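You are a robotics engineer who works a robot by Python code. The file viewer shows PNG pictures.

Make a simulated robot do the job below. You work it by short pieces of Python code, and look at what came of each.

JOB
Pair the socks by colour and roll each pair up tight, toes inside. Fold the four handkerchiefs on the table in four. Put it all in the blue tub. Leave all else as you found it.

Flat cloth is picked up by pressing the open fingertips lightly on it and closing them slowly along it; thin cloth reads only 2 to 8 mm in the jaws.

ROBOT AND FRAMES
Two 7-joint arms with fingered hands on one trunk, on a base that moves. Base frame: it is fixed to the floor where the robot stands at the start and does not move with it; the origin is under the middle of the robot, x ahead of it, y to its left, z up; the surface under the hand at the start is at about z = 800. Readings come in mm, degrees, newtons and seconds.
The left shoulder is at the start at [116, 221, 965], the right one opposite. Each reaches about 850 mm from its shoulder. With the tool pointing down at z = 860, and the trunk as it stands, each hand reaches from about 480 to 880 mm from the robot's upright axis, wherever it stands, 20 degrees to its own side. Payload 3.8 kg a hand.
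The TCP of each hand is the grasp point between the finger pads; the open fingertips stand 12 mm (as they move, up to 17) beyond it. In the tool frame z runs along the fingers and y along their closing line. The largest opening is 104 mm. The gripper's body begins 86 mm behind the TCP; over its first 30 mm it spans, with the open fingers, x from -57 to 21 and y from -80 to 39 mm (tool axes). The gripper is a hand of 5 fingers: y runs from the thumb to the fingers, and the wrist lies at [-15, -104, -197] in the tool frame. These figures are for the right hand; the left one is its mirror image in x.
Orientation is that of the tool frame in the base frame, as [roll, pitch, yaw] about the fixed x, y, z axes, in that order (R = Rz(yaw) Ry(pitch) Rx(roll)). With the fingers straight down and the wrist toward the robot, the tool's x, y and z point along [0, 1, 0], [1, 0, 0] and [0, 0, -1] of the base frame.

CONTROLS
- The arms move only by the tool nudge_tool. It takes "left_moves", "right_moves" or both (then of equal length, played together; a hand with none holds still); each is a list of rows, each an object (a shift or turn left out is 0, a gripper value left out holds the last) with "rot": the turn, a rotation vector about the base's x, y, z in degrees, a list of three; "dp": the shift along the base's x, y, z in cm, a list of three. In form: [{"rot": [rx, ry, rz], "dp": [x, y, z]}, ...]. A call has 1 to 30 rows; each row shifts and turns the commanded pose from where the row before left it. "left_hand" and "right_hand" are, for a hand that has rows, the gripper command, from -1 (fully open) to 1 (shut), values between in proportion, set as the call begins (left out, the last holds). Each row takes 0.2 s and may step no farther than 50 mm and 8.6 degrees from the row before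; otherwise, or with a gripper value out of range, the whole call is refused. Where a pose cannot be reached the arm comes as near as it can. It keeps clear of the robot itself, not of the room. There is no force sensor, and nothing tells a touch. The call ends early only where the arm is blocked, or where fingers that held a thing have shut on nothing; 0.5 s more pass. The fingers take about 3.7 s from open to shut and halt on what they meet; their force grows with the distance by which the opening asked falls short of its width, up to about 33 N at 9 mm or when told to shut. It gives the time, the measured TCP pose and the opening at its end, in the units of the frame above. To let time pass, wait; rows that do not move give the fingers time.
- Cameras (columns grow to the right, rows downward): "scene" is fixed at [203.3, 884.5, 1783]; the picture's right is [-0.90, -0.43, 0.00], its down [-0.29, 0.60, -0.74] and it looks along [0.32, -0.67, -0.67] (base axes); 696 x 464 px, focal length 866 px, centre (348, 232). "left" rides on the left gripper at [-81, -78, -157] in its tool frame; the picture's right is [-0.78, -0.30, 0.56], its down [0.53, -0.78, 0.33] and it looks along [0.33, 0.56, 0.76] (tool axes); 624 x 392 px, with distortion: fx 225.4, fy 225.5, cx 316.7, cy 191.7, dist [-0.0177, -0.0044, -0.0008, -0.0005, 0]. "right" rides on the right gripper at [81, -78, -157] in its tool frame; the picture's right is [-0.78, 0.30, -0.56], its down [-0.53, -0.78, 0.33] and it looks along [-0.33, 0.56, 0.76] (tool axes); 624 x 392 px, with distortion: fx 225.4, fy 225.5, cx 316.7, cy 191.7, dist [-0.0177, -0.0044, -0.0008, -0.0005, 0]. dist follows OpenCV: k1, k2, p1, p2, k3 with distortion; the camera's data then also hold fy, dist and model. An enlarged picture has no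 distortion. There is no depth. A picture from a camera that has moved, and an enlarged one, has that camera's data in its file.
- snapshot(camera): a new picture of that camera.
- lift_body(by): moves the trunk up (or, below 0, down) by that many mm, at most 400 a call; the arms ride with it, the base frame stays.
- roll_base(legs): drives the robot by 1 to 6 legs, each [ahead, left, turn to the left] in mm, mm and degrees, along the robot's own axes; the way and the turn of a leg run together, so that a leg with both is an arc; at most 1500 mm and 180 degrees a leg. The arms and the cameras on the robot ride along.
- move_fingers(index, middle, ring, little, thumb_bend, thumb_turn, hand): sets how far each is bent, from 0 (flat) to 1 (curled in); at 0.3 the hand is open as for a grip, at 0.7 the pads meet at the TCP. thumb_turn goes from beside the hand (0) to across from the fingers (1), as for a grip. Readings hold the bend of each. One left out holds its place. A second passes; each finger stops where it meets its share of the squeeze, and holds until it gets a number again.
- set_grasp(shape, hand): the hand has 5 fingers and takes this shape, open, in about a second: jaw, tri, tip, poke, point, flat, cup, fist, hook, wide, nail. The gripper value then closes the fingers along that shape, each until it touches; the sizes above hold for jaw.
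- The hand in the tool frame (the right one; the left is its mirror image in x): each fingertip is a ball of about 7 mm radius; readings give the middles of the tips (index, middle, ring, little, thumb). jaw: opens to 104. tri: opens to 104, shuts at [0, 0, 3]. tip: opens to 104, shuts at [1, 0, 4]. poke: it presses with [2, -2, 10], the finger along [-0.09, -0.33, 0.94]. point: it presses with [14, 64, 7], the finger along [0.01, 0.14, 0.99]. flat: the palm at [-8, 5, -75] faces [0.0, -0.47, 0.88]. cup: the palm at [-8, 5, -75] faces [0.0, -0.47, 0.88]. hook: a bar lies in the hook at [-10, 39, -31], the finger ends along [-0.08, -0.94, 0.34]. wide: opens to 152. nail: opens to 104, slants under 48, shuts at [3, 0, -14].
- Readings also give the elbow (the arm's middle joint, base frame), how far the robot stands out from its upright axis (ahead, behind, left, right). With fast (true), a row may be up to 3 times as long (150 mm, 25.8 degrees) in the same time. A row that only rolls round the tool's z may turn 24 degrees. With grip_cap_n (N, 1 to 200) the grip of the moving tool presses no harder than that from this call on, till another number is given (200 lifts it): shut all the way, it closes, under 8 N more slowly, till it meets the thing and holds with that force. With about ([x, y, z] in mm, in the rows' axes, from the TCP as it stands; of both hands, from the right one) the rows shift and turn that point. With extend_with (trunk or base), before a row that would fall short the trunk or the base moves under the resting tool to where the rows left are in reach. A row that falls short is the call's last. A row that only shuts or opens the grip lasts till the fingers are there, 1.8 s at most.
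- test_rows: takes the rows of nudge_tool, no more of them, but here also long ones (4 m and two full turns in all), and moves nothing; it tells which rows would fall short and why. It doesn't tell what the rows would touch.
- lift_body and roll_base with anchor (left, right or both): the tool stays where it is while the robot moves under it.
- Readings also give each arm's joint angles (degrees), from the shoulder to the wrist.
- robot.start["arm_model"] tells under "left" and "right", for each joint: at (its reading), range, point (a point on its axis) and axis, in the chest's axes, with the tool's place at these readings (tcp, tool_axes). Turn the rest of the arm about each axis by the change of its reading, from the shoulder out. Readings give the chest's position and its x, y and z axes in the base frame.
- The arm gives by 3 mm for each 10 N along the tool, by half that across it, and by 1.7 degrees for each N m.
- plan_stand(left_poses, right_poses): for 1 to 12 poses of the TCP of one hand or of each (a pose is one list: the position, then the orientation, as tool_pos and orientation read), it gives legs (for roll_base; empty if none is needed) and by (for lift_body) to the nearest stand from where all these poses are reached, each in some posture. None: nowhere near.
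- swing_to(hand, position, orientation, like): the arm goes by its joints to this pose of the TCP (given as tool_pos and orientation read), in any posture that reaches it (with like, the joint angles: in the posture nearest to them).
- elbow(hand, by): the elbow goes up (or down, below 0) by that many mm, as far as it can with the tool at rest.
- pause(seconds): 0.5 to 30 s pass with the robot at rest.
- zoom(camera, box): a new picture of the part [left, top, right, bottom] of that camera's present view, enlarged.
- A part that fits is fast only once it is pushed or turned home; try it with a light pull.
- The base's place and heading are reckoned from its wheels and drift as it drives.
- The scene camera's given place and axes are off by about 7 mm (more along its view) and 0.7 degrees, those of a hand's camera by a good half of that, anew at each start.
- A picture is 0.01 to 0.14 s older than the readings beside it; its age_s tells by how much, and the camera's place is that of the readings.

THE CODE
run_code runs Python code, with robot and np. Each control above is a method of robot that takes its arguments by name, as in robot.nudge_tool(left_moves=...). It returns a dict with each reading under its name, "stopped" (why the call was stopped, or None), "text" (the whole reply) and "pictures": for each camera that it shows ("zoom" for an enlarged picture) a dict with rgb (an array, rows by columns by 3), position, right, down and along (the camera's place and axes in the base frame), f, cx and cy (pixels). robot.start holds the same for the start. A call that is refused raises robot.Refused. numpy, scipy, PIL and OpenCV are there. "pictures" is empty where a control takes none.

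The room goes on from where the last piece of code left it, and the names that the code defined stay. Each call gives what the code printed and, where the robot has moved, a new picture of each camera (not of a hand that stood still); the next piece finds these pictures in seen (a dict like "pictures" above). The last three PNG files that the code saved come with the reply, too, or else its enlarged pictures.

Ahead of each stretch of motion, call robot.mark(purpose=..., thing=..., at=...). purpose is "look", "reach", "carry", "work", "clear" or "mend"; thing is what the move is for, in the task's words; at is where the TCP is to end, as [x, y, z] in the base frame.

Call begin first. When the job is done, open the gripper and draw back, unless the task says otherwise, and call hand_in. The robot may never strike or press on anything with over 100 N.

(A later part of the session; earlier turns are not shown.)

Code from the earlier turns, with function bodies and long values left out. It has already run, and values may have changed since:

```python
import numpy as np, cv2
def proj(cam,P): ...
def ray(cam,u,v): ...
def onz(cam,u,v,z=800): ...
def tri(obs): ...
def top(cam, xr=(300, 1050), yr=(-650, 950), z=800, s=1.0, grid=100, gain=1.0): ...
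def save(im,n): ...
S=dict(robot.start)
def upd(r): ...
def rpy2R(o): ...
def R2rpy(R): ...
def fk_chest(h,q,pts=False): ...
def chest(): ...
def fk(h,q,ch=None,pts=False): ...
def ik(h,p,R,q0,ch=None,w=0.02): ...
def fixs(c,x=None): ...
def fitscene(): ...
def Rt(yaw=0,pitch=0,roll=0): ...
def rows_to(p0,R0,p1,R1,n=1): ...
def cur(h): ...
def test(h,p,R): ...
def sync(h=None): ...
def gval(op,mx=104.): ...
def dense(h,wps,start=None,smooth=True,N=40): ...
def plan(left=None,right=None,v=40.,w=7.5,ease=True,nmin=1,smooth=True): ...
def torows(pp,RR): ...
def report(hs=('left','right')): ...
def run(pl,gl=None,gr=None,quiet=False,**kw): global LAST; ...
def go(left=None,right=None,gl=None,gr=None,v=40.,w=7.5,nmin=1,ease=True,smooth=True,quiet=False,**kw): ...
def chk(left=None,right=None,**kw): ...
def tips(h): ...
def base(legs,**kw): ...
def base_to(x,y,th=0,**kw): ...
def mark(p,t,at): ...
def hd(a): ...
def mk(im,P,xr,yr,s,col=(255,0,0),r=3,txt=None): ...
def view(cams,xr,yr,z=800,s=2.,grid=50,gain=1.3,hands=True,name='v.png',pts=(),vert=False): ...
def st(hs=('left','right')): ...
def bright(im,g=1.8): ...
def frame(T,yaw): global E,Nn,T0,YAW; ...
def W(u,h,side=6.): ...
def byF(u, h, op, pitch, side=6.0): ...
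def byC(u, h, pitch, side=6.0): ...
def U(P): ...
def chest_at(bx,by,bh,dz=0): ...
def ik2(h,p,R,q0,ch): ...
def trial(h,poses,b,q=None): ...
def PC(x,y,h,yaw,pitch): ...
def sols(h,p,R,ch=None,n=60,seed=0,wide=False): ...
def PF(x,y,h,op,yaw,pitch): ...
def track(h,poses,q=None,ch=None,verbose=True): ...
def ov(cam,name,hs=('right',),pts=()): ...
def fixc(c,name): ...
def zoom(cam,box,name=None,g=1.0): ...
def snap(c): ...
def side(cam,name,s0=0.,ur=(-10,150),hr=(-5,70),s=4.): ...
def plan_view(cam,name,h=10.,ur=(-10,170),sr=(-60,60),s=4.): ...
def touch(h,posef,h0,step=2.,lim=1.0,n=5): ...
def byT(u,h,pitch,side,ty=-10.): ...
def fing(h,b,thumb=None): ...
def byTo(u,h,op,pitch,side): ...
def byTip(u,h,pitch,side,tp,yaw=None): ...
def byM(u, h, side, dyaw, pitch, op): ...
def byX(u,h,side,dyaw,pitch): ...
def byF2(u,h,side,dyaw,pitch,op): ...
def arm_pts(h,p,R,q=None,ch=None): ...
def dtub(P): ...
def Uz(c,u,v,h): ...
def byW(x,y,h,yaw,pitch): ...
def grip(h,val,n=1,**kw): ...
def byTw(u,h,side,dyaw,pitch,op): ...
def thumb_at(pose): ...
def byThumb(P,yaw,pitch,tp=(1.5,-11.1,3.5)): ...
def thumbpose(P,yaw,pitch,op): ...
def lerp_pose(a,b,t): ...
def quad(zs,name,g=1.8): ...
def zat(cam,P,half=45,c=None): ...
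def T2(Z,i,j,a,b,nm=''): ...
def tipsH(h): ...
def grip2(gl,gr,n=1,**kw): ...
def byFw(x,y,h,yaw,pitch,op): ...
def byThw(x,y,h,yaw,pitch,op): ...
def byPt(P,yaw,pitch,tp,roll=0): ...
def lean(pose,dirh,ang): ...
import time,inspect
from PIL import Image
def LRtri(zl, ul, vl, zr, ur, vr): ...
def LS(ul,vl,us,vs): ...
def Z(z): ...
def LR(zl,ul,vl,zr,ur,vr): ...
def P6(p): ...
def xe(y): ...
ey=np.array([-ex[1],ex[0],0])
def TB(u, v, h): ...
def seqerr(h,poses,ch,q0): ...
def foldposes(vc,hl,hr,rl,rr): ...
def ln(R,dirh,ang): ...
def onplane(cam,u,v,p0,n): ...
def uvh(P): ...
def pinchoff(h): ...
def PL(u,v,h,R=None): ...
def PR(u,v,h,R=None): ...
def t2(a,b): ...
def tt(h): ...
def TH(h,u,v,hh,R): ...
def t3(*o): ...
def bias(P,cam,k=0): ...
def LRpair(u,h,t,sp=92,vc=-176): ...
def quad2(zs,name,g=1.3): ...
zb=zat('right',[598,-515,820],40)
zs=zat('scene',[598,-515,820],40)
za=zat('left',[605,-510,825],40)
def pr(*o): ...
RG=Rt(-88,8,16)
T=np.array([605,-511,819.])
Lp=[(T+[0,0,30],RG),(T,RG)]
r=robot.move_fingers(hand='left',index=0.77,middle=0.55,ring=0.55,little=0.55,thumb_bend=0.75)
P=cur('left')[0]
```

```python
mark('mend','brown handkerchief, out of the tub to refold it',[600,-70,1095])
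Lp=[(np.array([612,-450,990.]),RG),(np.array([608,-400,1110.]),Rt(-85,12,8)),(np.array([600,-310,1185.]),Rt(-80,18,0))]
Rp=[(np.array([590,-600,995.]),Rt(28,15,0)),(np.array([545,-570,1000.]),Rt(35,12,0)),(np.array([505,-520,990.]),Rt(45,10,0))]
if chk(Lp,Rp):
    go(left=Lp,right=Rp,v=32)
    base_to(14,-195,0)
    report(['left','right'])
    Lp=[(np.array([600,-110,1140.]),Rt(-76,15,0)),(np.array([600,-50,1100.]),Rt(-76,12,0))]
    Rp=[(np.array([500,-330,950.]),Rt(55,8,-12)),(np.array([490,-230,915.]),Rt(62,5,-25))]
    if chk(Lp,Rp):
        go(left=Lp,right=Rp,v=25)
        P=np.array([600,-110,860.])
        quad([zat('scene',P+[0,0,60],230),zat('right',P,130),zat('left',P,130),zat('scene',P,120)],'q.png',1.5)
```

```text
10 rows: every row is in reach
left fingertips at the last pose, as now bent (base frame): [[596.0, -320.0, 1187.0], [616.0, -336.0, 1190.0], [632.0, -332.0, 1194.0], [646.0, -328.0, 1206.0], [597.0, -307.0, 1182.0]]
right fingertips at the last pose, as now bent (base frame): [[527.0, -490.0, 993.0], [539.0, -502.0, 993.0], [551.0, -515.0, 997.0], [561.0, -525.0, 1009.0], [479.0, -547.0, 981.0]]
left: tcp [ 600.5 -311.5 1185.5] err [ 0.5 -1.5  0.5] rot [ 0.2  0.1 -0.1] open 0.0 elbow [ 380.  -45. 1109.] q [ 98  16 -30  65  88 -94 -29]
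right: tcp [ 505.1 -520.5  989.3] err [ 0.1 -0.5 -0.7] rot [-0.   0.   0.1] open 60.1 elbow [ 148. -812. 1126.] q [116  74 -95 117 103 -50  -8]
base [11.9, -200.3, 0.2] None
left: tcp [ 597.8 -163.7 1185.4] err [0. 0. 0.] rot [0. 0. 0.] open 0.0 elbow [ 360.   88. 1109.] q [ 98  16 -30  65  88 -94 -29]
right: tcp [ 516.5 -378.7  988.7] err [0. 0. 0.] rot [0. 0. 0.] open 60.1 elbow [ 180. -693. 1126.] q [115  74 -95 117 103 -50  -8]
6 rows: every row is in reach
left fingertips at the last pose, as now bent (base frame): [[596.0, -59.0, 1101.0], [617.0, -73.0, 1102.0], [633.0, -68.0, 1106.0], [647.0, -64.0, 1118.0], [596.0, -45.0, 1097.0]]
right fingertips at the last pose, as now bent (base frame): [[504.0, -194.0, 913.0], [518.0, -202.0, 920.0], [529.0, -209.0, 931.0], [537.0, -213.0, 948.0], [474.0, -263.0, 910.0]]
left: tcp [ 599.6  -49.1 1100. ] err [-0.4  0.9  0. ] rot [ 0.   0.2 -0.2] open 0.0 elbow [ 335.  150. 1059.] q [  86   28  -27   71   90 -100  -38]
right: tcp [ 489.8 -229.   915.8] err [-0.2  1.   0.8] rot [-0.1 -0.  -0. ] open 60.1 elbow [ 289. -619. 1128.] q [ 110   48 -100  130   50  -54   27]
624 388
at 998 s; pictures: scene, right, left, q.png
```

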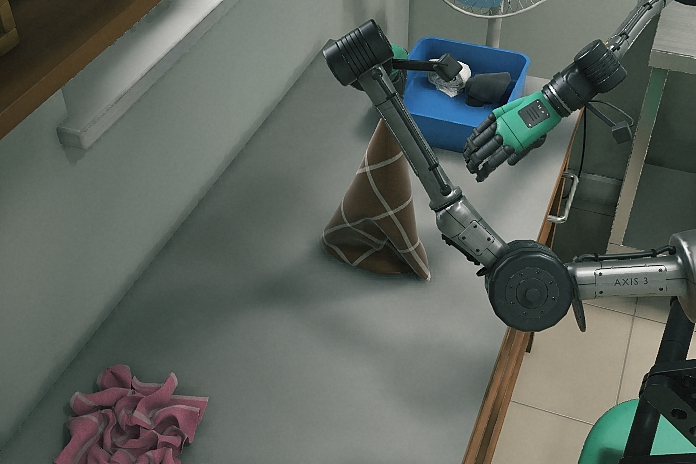

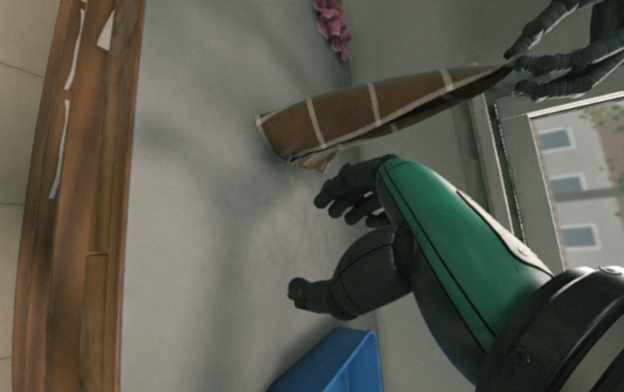

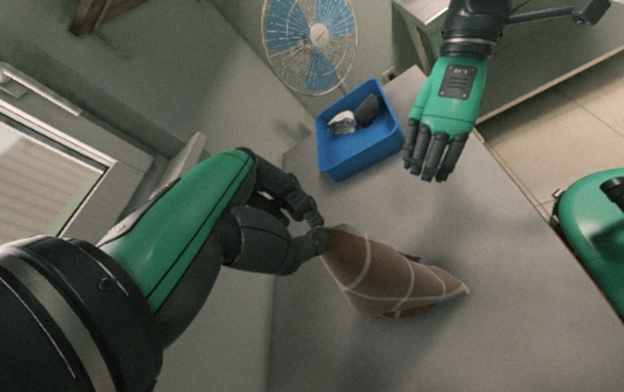

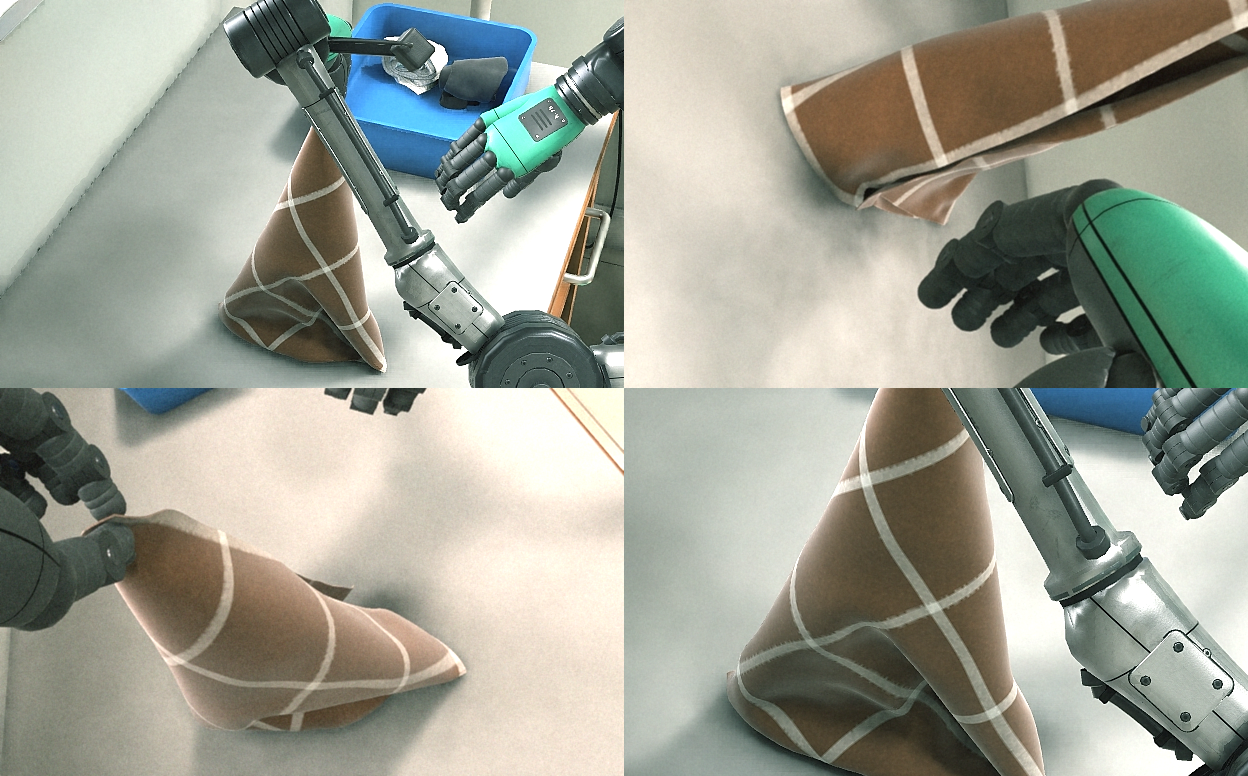

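```python
cr=snap('right'); P=onz(cr,290,162,805); print(P)
za=zat('right',P+[10,0,15],55); zb=zat('left',P,60); zc=zat('right',P+[20,0,80],130); zd=zat('scene',P,90)
quad([za,zb,zc,zd],'q.png',1.7)
```

```text
[ 595.0358974  -100.60655427  805.        ]
624 388
at 998 s; pictures: q.png
```

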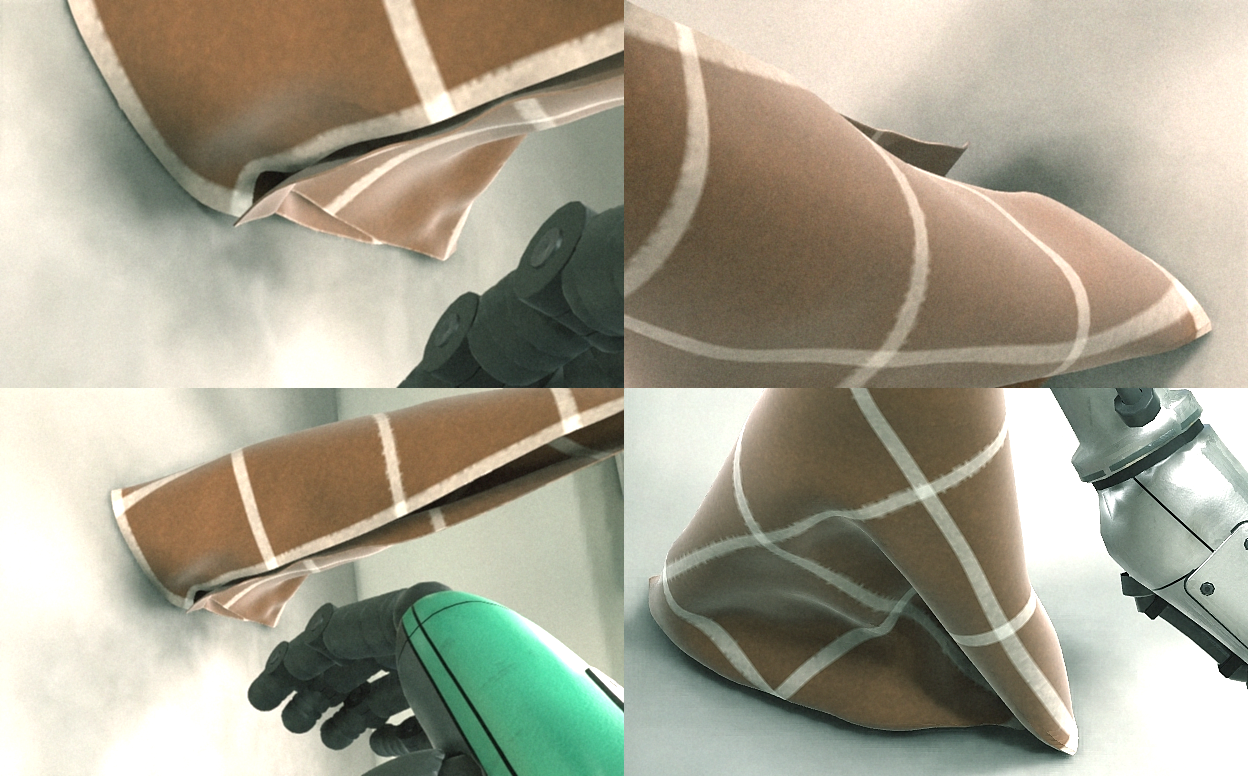

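```python
zb2=zat('left',[585,-105,810],30); za2=zat('right',[585,-105,815],30)
print('C tip',pr((za,235,226),(zb,968-624,144)),LR(zb,968-624,144,za,235,226))
print('C kink',pr((za,277,213),(zb,950-624,172)))
print('C stripe',pr((za,523,102),(zb,878-624,134)))
print('A fold tip',pr((zc,112,492-388),(zb,1212-624,330)))
print([np.round(onz(za,235,226,z)) for z in (797,805,815,825)],[np.round(onz(zb,344,144,z)) for z in (797,805,815,825)])
quad([za2,zb2,za2,zb2],'q.png',1.7)
print(za['position'],zb['position'])
```

```text
C tip (array([ 579., -115.,  811.]), np.float64(0.9)) (array([ 579., -118.,  812.]), np.float64(5.8))
C kink (array([ 588., -107.,  816.]), np.float64(3.7))
C stripe (array([588., -95., 894.]), np.float64(2.5))
A fold tip (array([527., -49., 795.]), np.float64(0.3))
[array([ 598., -107.,  797.]), array([ 588., -111.,  805.]), array([ 576., -117.,  815.]), array([ 563., -123.,  825.])] [array([ 582., -119.,  797.]), array([ 580., -116.,  805.]), array([ 578., -113.,  815.]), array([ 576., -109.,  825.])]
624 388
[ 323.49418 -234.18144 1016.68956] [ 492.72013   37.54665 1235.33046]
at 998 s; pictures: q.png
```

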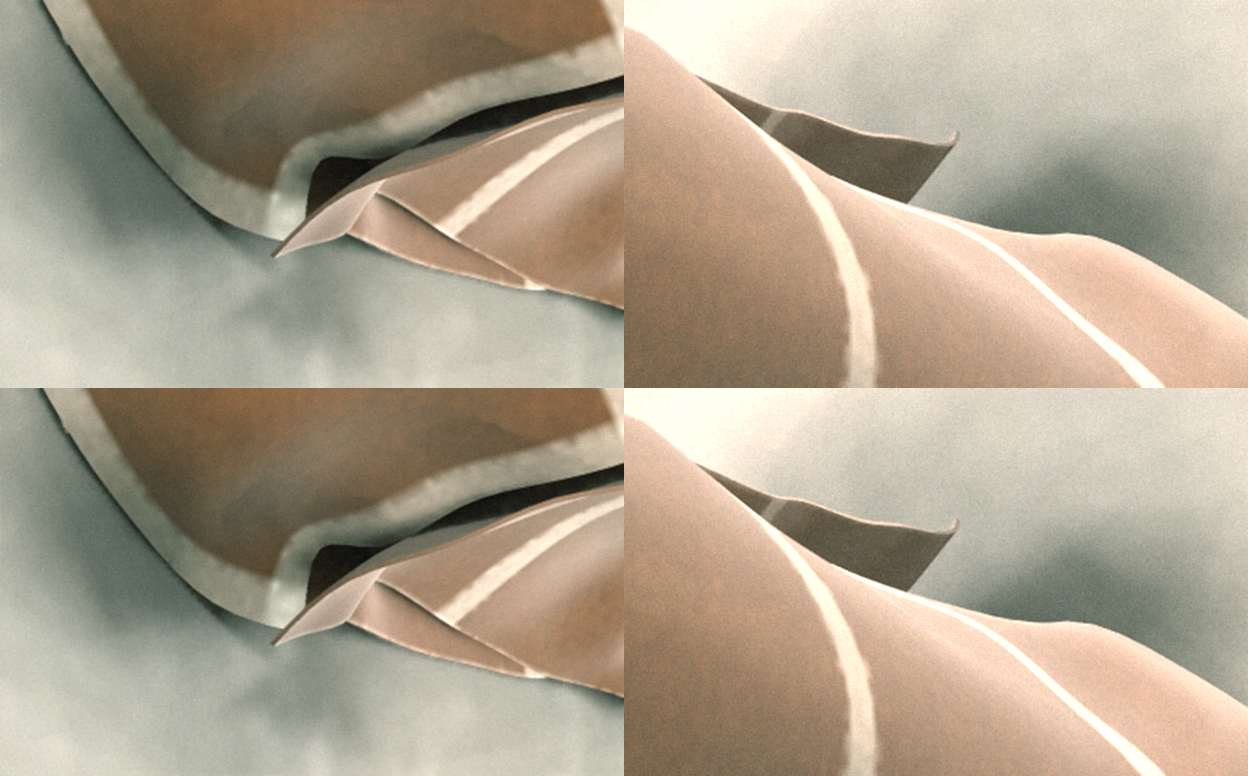

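```python
mark('reach','second corner of the brown handkerchief',[590,-135,826])
Pl,Rl=cur('left')
RG=Rt(95,0,-48)
Lp=[(Pl+[0,-18,2],Rl),(Pl+[0,-36,4],Rl)]
Rp=[(np.array([505,-185,880.]),Rt(80,2,-38)),(np.array([535,-150,845.]),RG)]
if chk(Lp,Rp):
    go(left=Lp,right=Rp,gr=gval(40),v=18)
    P=np.array([585,-135,820.])
    za=zat('right',P,45); zb=zat('left',P,45)
    quad([za,zb,zat('right',P+[10,0,50],130),zat('left',P+[0,20,30],120)],'q.png',1.7)
```

```text
7 rows: every row is in reach
left fingertips at the last pose, as now bent (base frame): [[595.0, -94.0, 1105.0], [616.0, -108.0, 1106.0], [633.0, -104.0, 1110.0], [646.0, -100.0, 1122.0], [596.0, -80.0, 1101.0]]
right fingertips at the last pose, as now bent (base frame): [[531.0, -112.0, 838.0], [542.0, -111.0, 851.0], [551.0, -111.0, 866.0], [552.0, -108.0, 885.0], [541.0, -187.0, 844.0]]
left: tcp [ 599.3  -84.3 1104.3] err [-0.3  0.8  0.3] rot [-0.  0.  0.] open 0.0 elbow [ 342.  134. 1062.] q [ 87  25 -29  72  88 -98 -35]
right: tcp [ 535.1 -149.3  845.2] err [0.1 0.7 0.2] rot [ 0.1  0.  -0.1] open 40.3 elbow [ 328. -568. 1092.] q [ 101   36 -109  115   25  -31    8]
624 388
at 1001 s; pictures: scene, right, left, q.png
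```

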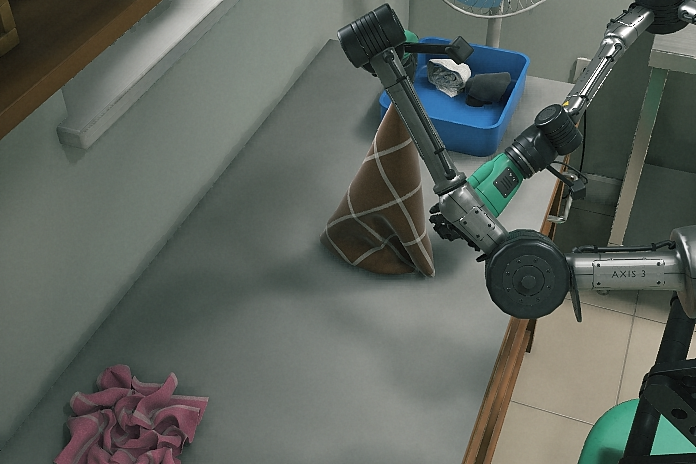

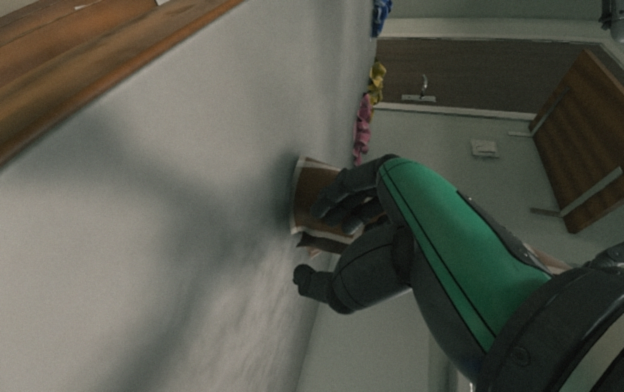

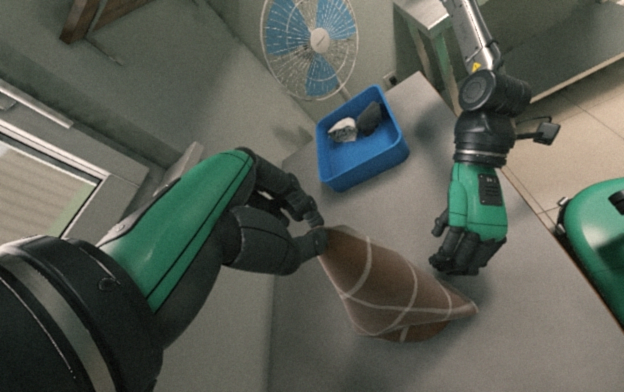

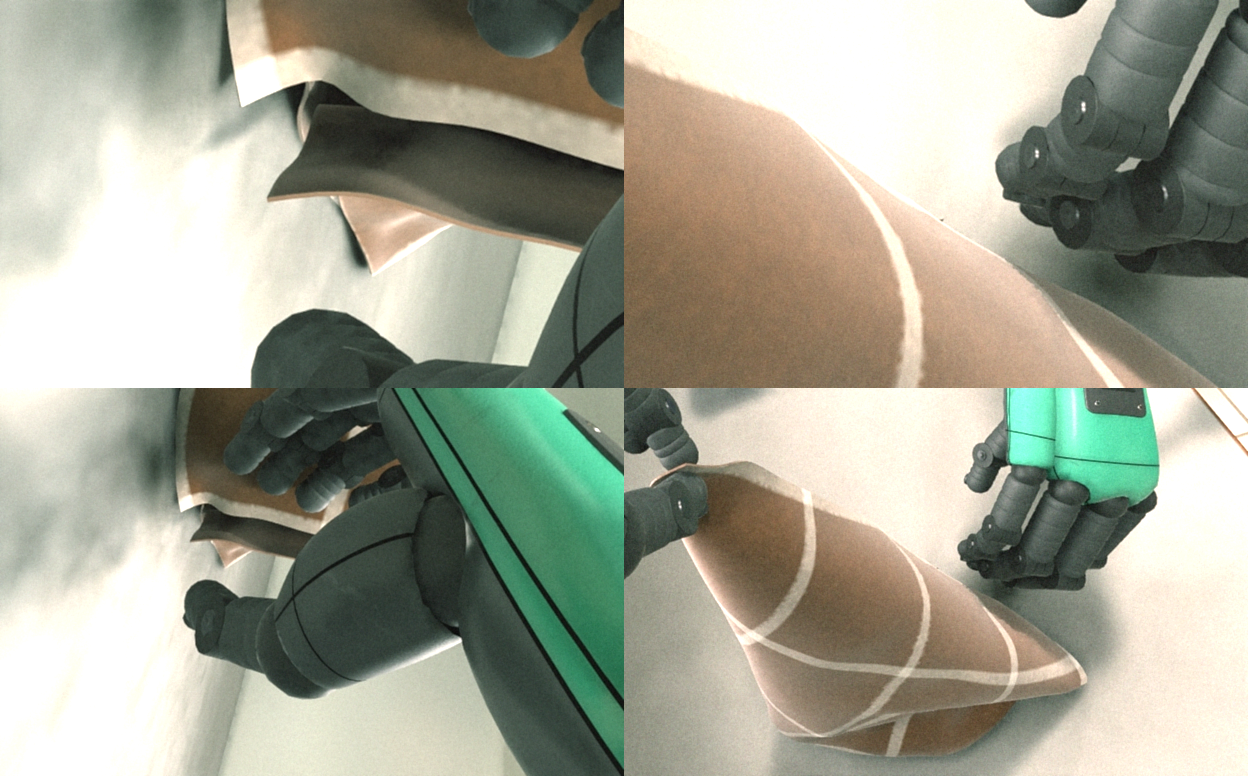

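```python
print('C',pr((za,267,200),(zb,942-624,220)))
print('C line',[np.round(onplane(za,267,200,np.array([x,0,0]),np.array([1.,0,0]))) for x in (570,580,590,600)])
print('A line',[np.round(onplane(za,242,106,np.array([x,0,0]),np.array([1.,0,0]))) for x in (560,570,580,590,600)])
print('C bottom end',[np.round(onplane(za,318,106,np.array([x,0,0]),np.array([1.,0,0]))) for x in (600,620,640)])
print('C edge',[np.round(onplane(za,u,v,np.array([583,0,0]),np.array([1.,0,0]))) for u,v in [(330,193),(420,212),(580,247)]])
print('A edge',[np.round(onplane(za,u,v,np.array([583,0,0]),np.array([1.,0,0]))) for u,v in [(320,82),(380,115),(500,135),(620,170)]])
print(za['position'],np.round(tt('right')),S['right_opening'],S['right_bend'])
zq=zat('left',tips('right')[3],30); print(proj(zq,tips('right')[3]),proj(zq,tips('right')[0])); Image.fromarray(zq['rgb']).save('a.png')
```

```text
C (array([ 588., -134.,  811.]), np.float64(2.1))
C line [array([ 570., -144.,  818.]), array([ 580., -140.,  815.]), array([ 590., -135.,  811.]), array([ 600., -130.,  808.])]
A line [array([ 560., -136.,  813.]), array([ 570., -130.,  809.]), array([ 580., -125.,  805.]), array([ 590., -120.,  801.]), array([ 600., -115.,  797.])]
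C bottom end [array([ 600., -111.,  810.]), array([ 620., -100.,  803.]), array([640., -89., 797.])]
C edge [array([ 583., -134.,  823.]), array([ 583., -134.,  837.]), array([ 583., -133.,  862.])]
A edge [array([ 583., -116.,  815.]), array([ 583., -119.,  826.]), array([ 583., -118.,  846.]), array([ 583., -119.,  865.])]
[ 366.58782 -237.33943  888.22585] [[  6.  27.   4.]
 [-11.  28.   4.]
 [-28.  29.  -1.]
 [-43.  30. -14.]
 [ -0. -28.   3.]] 40.3 [0.55, 0.54, 0.55, 0.55, 0.55, 1.0]
[317.65919956 196.14765671] [528.92505961 234.9089241 ]
at 1001 s; pictures: a.png
```

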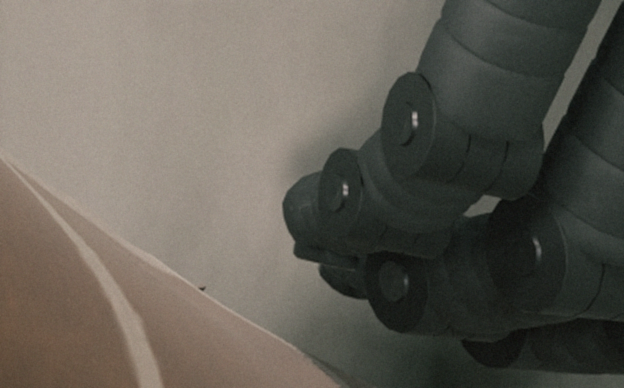

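```python
RG=Rt(-8,0,50); a=np.array([0.57,0.82,0]); TT=np.array([588,-121,822.])
thumb_off=np.array([1,-9,3.])
def pth(P,R): return (P-R@thumb_off,R)
Rp=[(np.array([545,-185,868.]),Rt(45,0,0)),pth(TT-55*a+[0,0,14],RG),pth(TT-32*a,RG)]
if chk(None,Rp):
    go(right=Rp,v=22,w=8)
    r=robot.move_fingers(hand='right',index=0.5,middle=0.35,ring=0.3,little=0.3,thumb_bend=0.68); upd(r)
    r=robot.pause(seconds=0.5); upd(r)
    print(np.round(tt('right')),np.round(tips('right')[4]))
    P=np.array([586,-128,820.])
    zc=zat('right',P,35); zd=zat('left',P,40)
    quad([zc,zd,zat('right',P+[0,0,20],90),zat('scene',P+[0,0,30],120)],'q.png',1.7)
```

```text
21 rows: every row is in reach
right fingertips at the last pose, as now bent (base frame): [[606.0, -147.0, 826.0], [606.0, -158.0, 813.0], [604.0, -172.0, 802.0], [603.0, -192.0, 799.0], [551.0, -144.0, 822.0]]
right: tcp [ 578.2 -150.4  824.1] err [-0.1  1.   0.9] rot [-0.2 -0.2  0.2] open 40.3 elbow [ 290. -579.  980.] q [ 70  38 -81 104  23 -37 113]
[[  5.  33.   4.]
 [-11.  53.   4.]
 [-28.  59.  -0.]
 [-42.  49. -16.]
 [  1. -11.   3.]] [ 568. -146.  822.]
624 388
at 1007 s; pictures: scene, right, q.png
```

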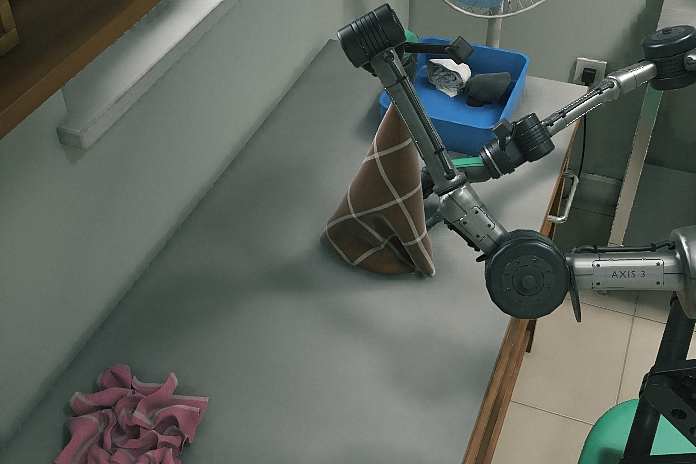

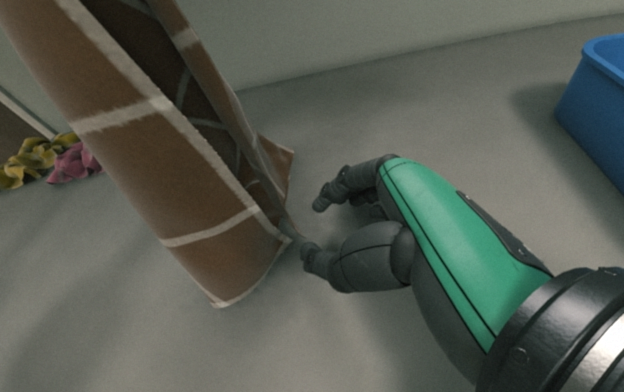

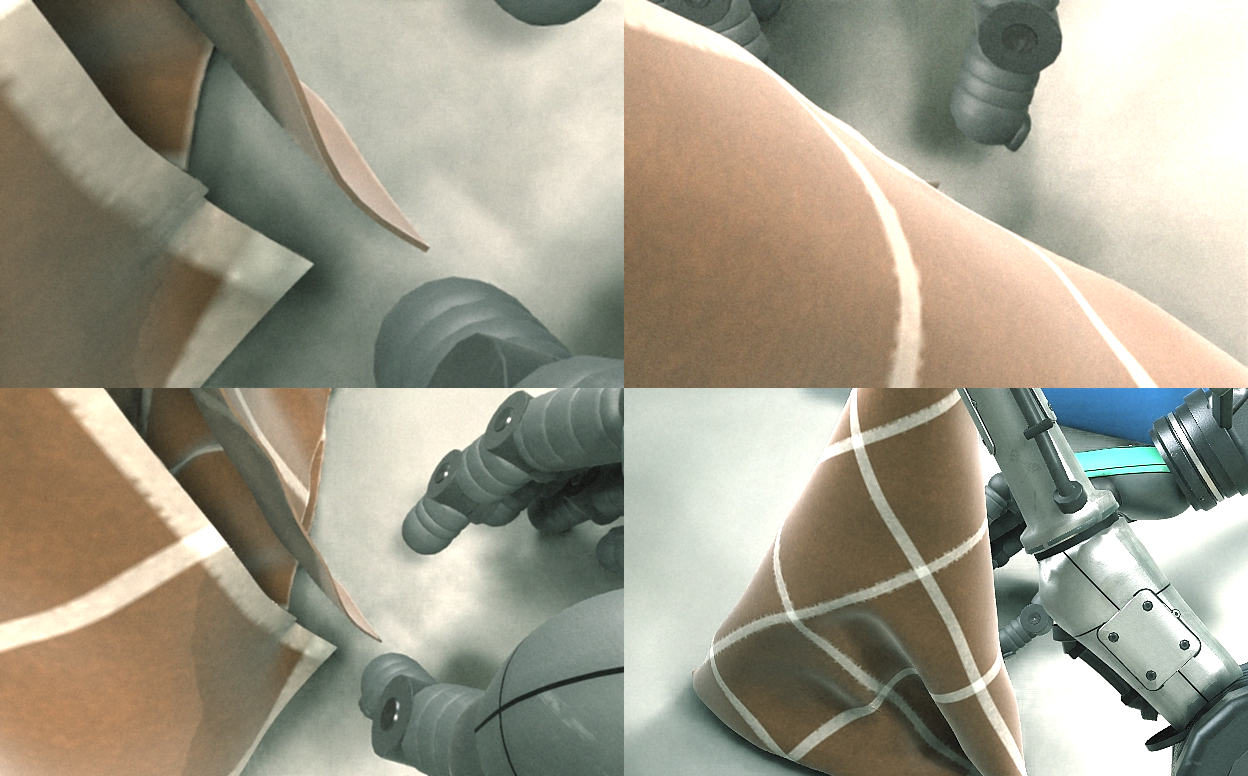

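```python
print([np.round(t) for t in tips('right')])
print('A',pr((za,242,106),(zc,313,264)),'A kink',pr((za,322,81),(zc,205,190)))
print('C',pr((za,267,200),(zc,429,247)),'C+',pr((za,345,194),(zc,337,180)),pr((za,440,218),(zc,300,85)))
print('C bottom',pr((za,303,150),(zc,383,180)),pr((za,318,106),(zc,308,90)))
```

```text
[array([ 612., -148.,  825.]), array([ 630., -162.,  812.]), array([ 634., -176.,  802.]), array([ 621., -196.,  801.]), array([ 568., -146.,  822.])]
A (array([ 587., -121.,  802.]), np.float64(0.0)) A kink (array([ 590., -111.,  812.]), np.float64(0.1))
C (array([ 584., -138.,  813.]), np.float64(0.5)) C+ (array([ 586., -132.,  824.]), np.float64(0.4)) (array([ 587., -132.,  840.]), np.float64(0.3))
C bottom (array([ 591., -129.,  814.]), np.float64(3.6)) (array([ 604., -114.,  808.]), np.float64(4.5))
at 1007 s; pictures: none, as the robot has not moved
```

```python
def dens(pl,n=12):
    pl=np.array(pl,float); return np.concatenate([np.linspace(pl[i],pl[i+1],n,endpoint=False) for i in range(len(pl)-1)]+[pl[-1:]])
def match(z1,pts,z2,poly):
    out=[]
    for p in pts:
        rs=[tri([(z1,*p),(z2,*q)]) for q in dens(poly)]
        b=min(rs,key=lambda r:r[1][0]); out.append((np.round(b[0]).tolist(),round(float(b[1][0]),1)))
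    return out
print('A',match(zc,[(205,190),(165,160),(130,130),(65,50),(30,5)],za,[(242,106),(300,84),(322,81),(380,115),(440,125),(500,135),(620,170)]))
print('C',match(zc,[(429,247),(380,215),(337,180),(300,85),(255,5)],za,[(267,200),(330,193),(380,200),(420,212),(580,247)]))
print('Cb',match(zc,[(400,205),(383,180),(345,130),(308,90)],za,[(267,200),(285,172),(303,150),(318,106)]))
```

```text
A [([582.0, -120.0, 828.0], 0.0), ([580.0, -120.0, 838.0], 0.0), ([578.0, -121.0, 847.0], 0.0), ([574.0, -124.0, 866.0], 0.1), ([579.0, -120.0, 866.0], 1.0)]
C [([584.0, -138.0, 813.0], 0.5), ([585.0, -135.0, 819.0], 0.1), ([584.0, -133.0, 828.0], 0.0), ([590.0, -131.0, 836.0], 0.0), ([592.0, -129.0, 846.0], 0.1)]
Cb [([590.0, -134.0, 812.0], 0.1), ([593.0, -131.0, 811.0], 0.1), ([600.0, -124.0, 809.0], 0.1), ([606.0, -118.0, 808.0], 0.0)]
at 1007 s; pictures: none, as the robot has not moved
```

```python
RG=Rt(-14,0,28); thumb_off=np.array([1,-9,3.])
Rp=[pth(np.array([566,-137,826.]),RG),pth(np.array([586.5,-124.5,821.]),RG)]
if chk(None,Rp):
    go(right=Rp[:1],v=12,w=7,quiet=True); go(right=Rp[1:],v=10)
    P=np.array([588,-128,820.])
    z_=zat('right',P,35)
    r=robot.move_fingers(hand='right',index=0.77,thumb_bend=0.73); upd(r)
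    r=robot.pause(seconds=0.6); upd(r)
    print(np.round(tt('right')),np.round(tips('right')[4]),S['right_opening'])
    quad([z_,zat('right',P,35),zat('right',P+[0,0,20],90),zat('left',P,40)],'q.png',1.7)
```

```text
5 rows: every row is in reach
right fingertips at the last pose, as now bent (base frame): [[628.0, -129.0, 823.0], [644.0, -148.0, 815.0], [646.0, -166.0, 811.0], [632.0, -182.0, 817.0], [585.0, -123.0, 822.0]]
right: tcp [ 594.  -128.   823.1] err [-0.7  0.9 -0.1] rot [-0.3  0.2 -0.1] open 28.1 elbow [ 341. -508. 1014.] q [ 82  23 -86  96  33 -64 106]
[[  7.   9.  -0.]
 [-11.  53.   4.]
 [-28.  59.  -0.]
 [-43.  57. -20.]
 [  2.  -5.   3.]] [ 590. -124.  822.] 0.0
624 388
at 1012 s; pictures: scene, right, q.png
```

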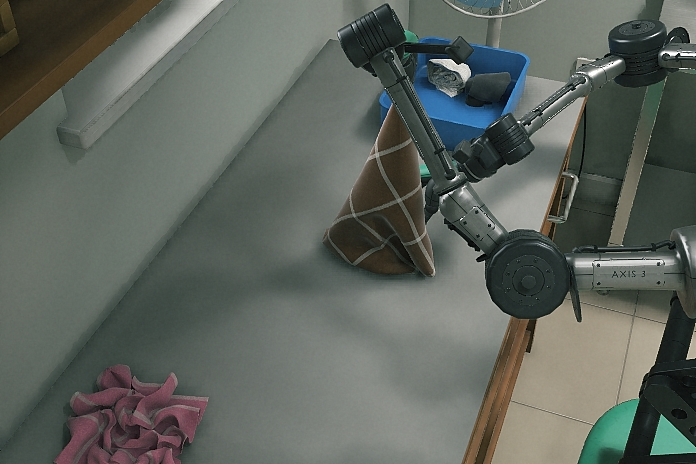

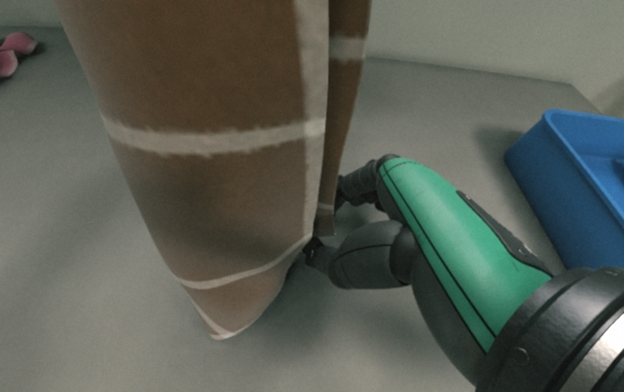

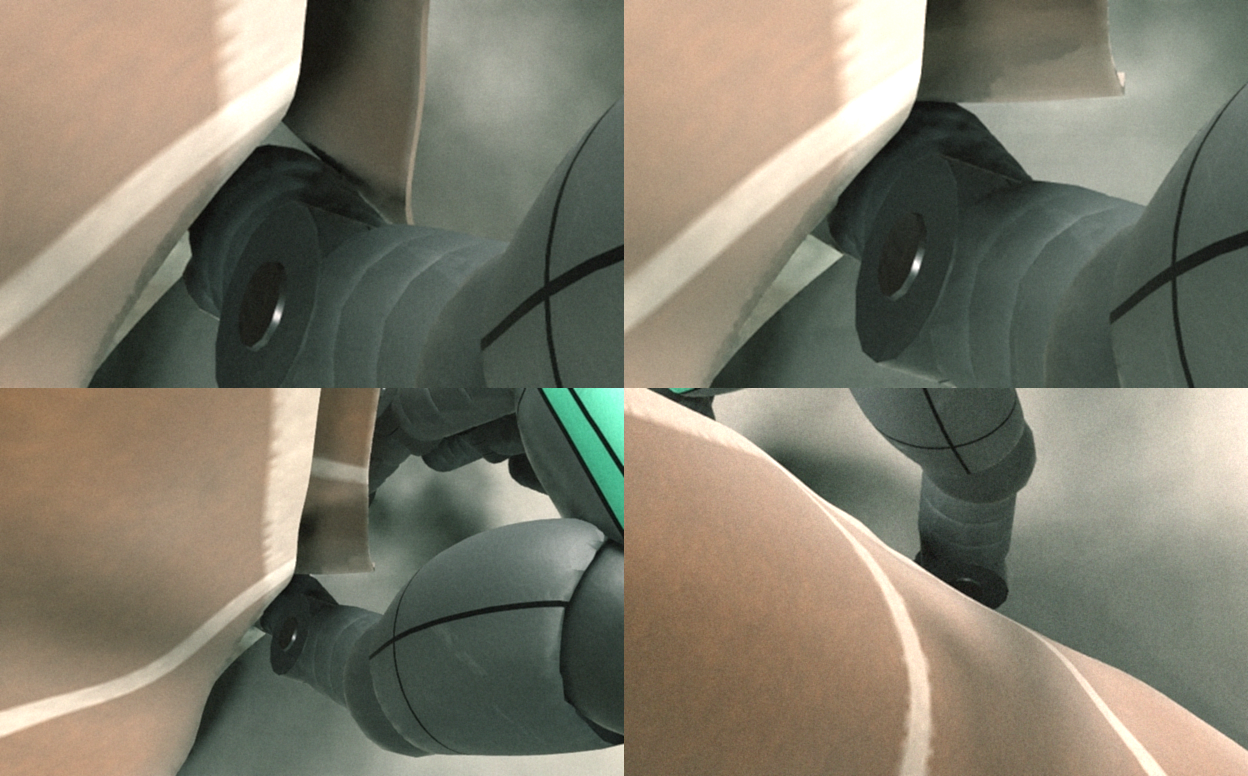

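```python
oL,oR=pinchoff('left'),pinchoff('right'); print(oL,oR)
RL=Rt(-82,0,18); RRr=Rt(82,0,-35)
Pl,Rl=cur('left')
Lp=[(np.array([560,-120,1108.]),Rt(-78,10,4)),(np.array([480,-195,1118.]),Rt(-80,5,10)),PL(-10,-280,330)]
Rp=[(np.array([622,-160,862.]),Rt(10,0,10)),(np.array([660,-220,950.]),Rt(45,0,-15)),PR(268,-280,335)]
for a_,b_ in zip(Lp,Rp): print(np.round(np.linalg.norm(a_[0]-b_[0])))
L2=[PL(-20,-220,290),PL(-20,-70,140),PL(-15,-160,130),PL(-12,-290,16)]; R2=[PR(272,-220,295),PR(272,-70,145),PR(275,-160,135),PR(278,-290,16)]
ok=chk(Lp+L2,Rp+R2)
if ok:
    mark('work','spread the brown handkerchief between both hands',list(Lp[-1][0]))
    go(left=Lp,right=Rp,v=28,w=7.5)
    P=TB(130,-280,170)
    zy=[zat('scene',P,220),zat('left',cur('left')[0],60),zat('right',cur('right')[0],60),zat('scene',P+[0,0,-130],200)]
    quad(zy,'q.png',1.4)
```

```text
[-4.3   1.05  1.75] [4.4 2.1 1.1]
257.0
247.0
277.0
32 rows: left hand would fall short: row 22, 23 (row 22: joint 4 at its end (1 is at the shoulder); short by 10.0 mm and 0.0 degrees; another posture of the arm reaches the last pose; with extend_with the robot looks for a place from which the rows are in reach)
left fingertips at the last pose, as now bent (base frame): [[393.0, -298.0, 813.0], [412.0, -314.0, 816.0], [427.0, -312.0, 825.0], [437.0, -313.0, 841.0], [395.0, -284.0, 814.0]]
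right fingertips at the last pose, as now bent (base frame): [[681.0, -262.0, 814.0], [704.0, -220.0, 820.0], [717.0, -216.0, 833.0], [718.0, -218.0, 857.0], [685.0, -276.0, 814.0]]
at 1012 s; pictures: scene
```

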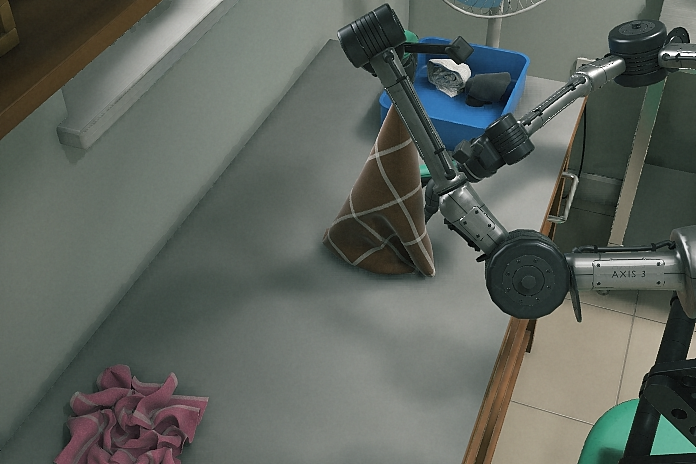

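```python
RL=Rt(-84,0,4)
Lp=[(np.array([560,-120,1108.]),Rt(-78,10,2)),(np.array([480,-195,1118.]),Rt(-80,5,3)),PL(-10,-280,330)]
L2=[PL(-20,-220,290),PL(-20,-70,140),PL(-15,-160,130),PL(-12,-290,16)]
ok=chk(Lp+L2,Rp+R2)
if ok:
    mark('work','spread the brown handkerchief between both hands',list(Lp[-1][0]))
    go(left=Lp,right=Rp,v=28,w=7.5)
    P=TB(130,-280,170)
    zy=[zat('scene',P,220),zat('left',cur('left')[0],60),zat('right',cur('right')[0],60),zat('scene',P+[0,0,-130],200)]
    quad(zy,'q.png',1.4)
```

```text
32 rows: every row is in reach
left fingertips at the last pose, as now bent (base frame): [[392.0, -298.0, 814.0], [411.0, -315.0, 812.0], [428.0, -313.0, 817.0], [441.0, -314.0, 830.0], [395.0, -284.0, 813.0]]
right fingertips at the last pose, as now bent (base frame): [[681.0, -262.0, 814.0], [704.0, -220.0, 820.0], [717.0, -216.0, 833.0], [718.0, -218.0, 857.0], [685.0, -276.0, 814.0]]
left: tcp [ 399.1 -279.  1128.9] err [-0.3  0.2 -0.1] rot [-0.4 -0.   0.2] open 0.0 elbow [ 364.   67. 1102.] q [ 98  13 -46 103  89 -96   3]
right: tcp [ 675.4 -262.3 1135.8] err [0.1 1.  0.4] rot [-0.  -0.1 -0.2] open 0.0 elbow [ 332. -546. 1169.] q [114  31 -75  74  94 -65 -48]
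624 388
at 1017 s; pictures: scene, right, left, q.png
```

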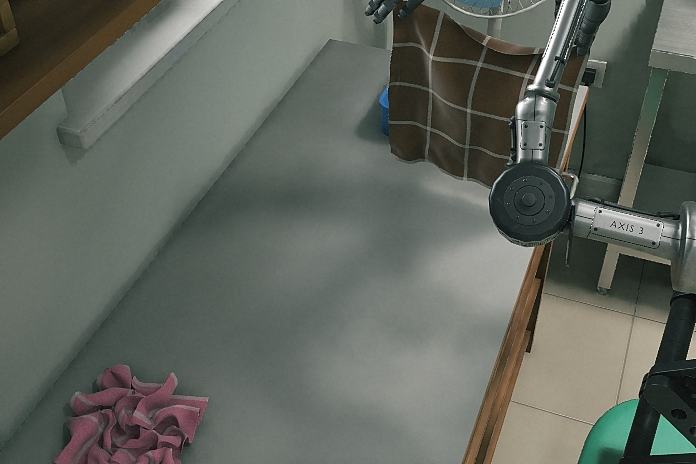

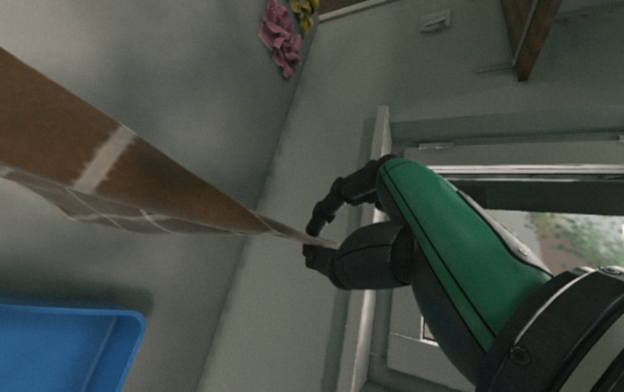

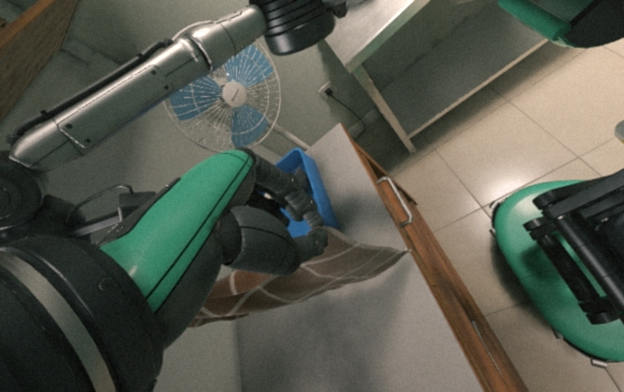

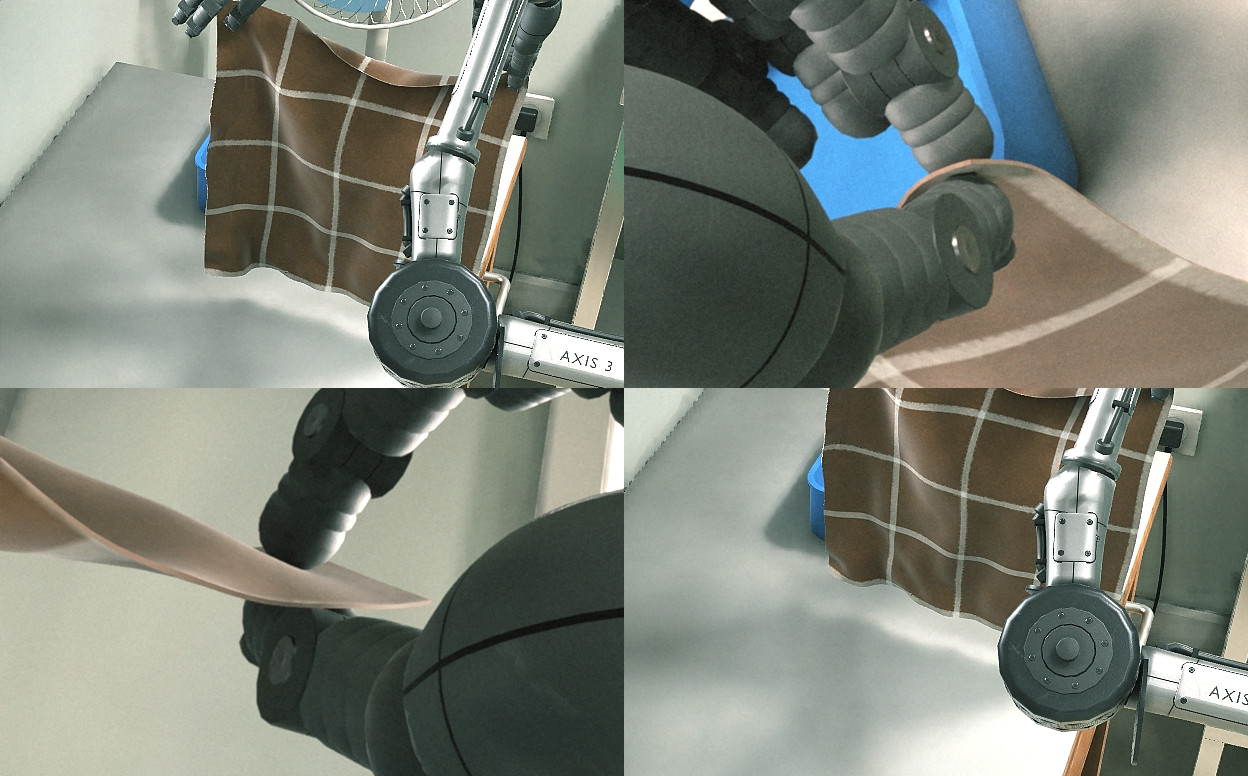

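```python
time.sleep(2)
zs=zat('scene',TB(130,-280,190),240); zl=zat('left',TB(-10,-280,30),80); zr=zat('right',cur('right')[0],45); zr2=zat('right',TB(250,-280,40),150)
quad([zs,zl,zr,zr2],'q.png',1.4)
print(uvh(tips('right')[[0,4]].mean(0)),uvh(tips('left')[[0,4]].mean(0)))
```

```text
624 388
[ 268.3 -281.   336.3] [ -10.3 -279.8  329.9]
at 1019 s; pictures: q.png
```

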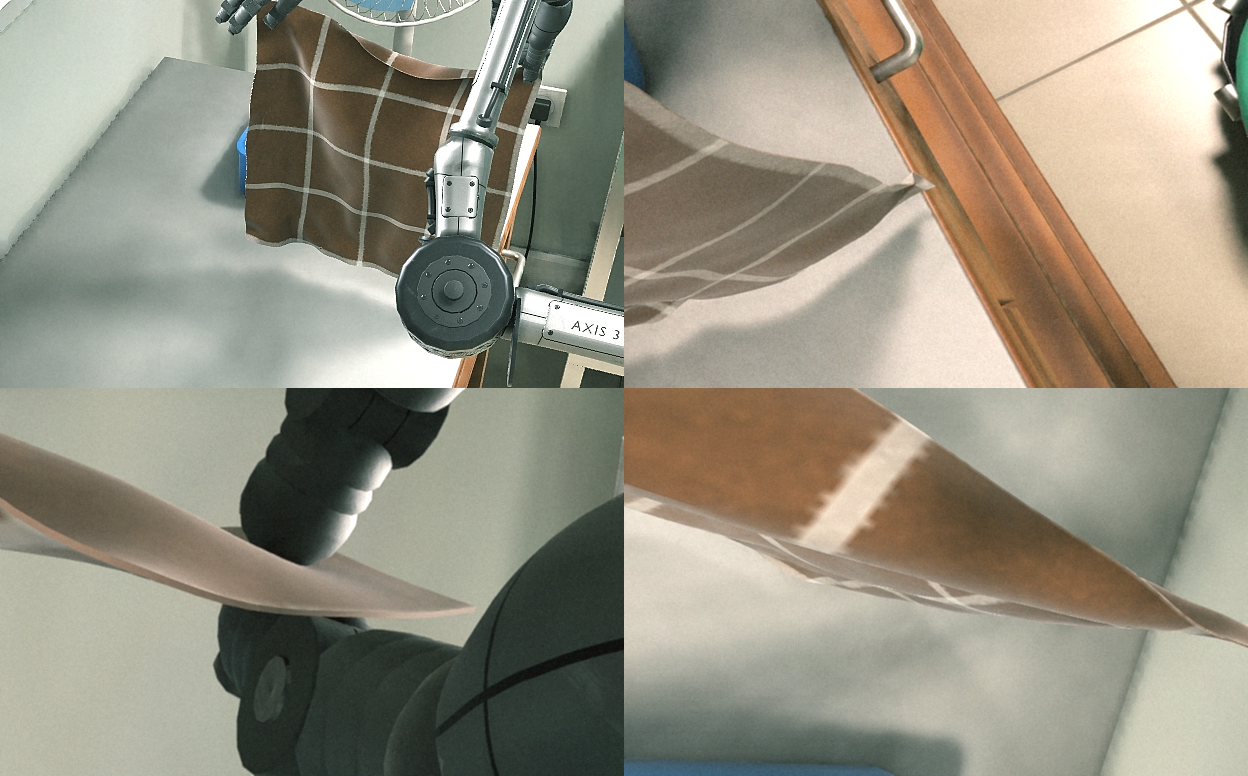

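```python
p0=TB(0,-280,0)
for nm,(u,v) in dict(Cside=(257,15),c1=(254,68),c2=(249,128),c3=(247,187),B=(246,233),bm=(362,264),Dtop=(537,80),n1=(528,127),n3=(508,225),topmid=(410,78)).items():
    print(nm,uvh(onplane(zs,u,v,p0,ey)))
print('A',[uvh(onz(zl,934-624,186,z)) for z in (810,820,830)])
print('rim',[uvh(onz(zl,u-624,v,797)) for u,v in [(818,0),(870,100),(935,215),(1027,386)]])
print('C tip',uvh(onplane(zr,475,608-388,cur('right')[0],cur('right')[1][:,1])), uvh(onplane(zr,222,527-388,cur('right')[0],cur('right')[1][:,1])))
```

```text
Cside [ 288.5 -280.   338.1]
c1 [ 290.2 -280.   273.5]
c2 [ 294.2 -280.   194.7]
c3 [ 294.7 -280.   111.9]
B [ 294.4 -280.    43. ]
bm [ 146.  -280.    37.3]
Dtop [ -13.1 -280.   322.6]
n1 [ -13.5 -280.   266.9]
n3 [ -13.2 -280.   139.2]
topmid [ 115.9 -280.   297.7]
A [array([  -8.2, -285.8,   13. ]), array([ -10.3, -284. ,   23. ]), array([ -12.3, -282.2,   33. ])]
rim [array([   2.8, -409.9,    0. ]), array([   3. , -342.6,    0. ]), array([   0.9, -275.2,    0. ]), array([   0.3, -193.2,    0. ])]
C tip [ 270.7 -281.7  359.2] [ 258.5 -279.   330.6]
at 1019 s; pictures: none, as the robot has not moved
```

```python
path=[(-290,318),(-272,306),(-212,288),(-158,240),(-108,185),(-70,135)]
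Lp=[PL(-13,v,h) for v,h in path]; Rp=[PR(276,v,h-17) for v,h in path]
if chk(Lp,Rp):
    mark('work','lay the brown handkerchief for the first fold',list(Lp[-1][0]))
    go(left=Lp[:1],right=Rp[:1],v=12,quiet=True)
    go(left=Lp[1:],right=Rp[1:],v=20)
    zy=[zat('scene',TB(130,-200,20),220),zat('left',TB(30,-230,0),130),zat('right',TB(230,-230,0),130),zat('scene',TB(230,-250,0),90)]
    quad(zy,'q.png',1.4)
```

```text
10 rows: every row is in reach
left fingertips at the last pose, as now bent (base frame): [[376.0, -78.0, 933.0], [395.0, -95.0, 931.0], [412.0, -93.0, 936.0], [425.0, -94.0, 949.0], [378.0, -63.0, 932.0]]
right fingertips at the last pose, as now bent (base frame): [[664.0, -44.0, 916.0], [687.0, -1.0, 922.0], [699.0, 4.0, 935.0], [700.0, 1.0, 959.0], [668.0, -58.0, 917.0]]
left: tcp [380.4 -68.2 934.4] err [-0.9  1.2  0.4] rot [-0.2  0.2  0.2] open 0.0 elbow [ 183.  280. 1016.] q [ 53  65 -32 134  97 -76 -26]
right: tcp [667.8 -51.5 918.8] err [-0.4  1.3  0.4] rot [ 0.1 -0.2 -0.3] open 0.0 elbow [ 368. -414. 1092.] q [ 99   5 -89  66  69 -43 -24]
624 388
at 1024 s; pictures: scene, right, left, q.png
```

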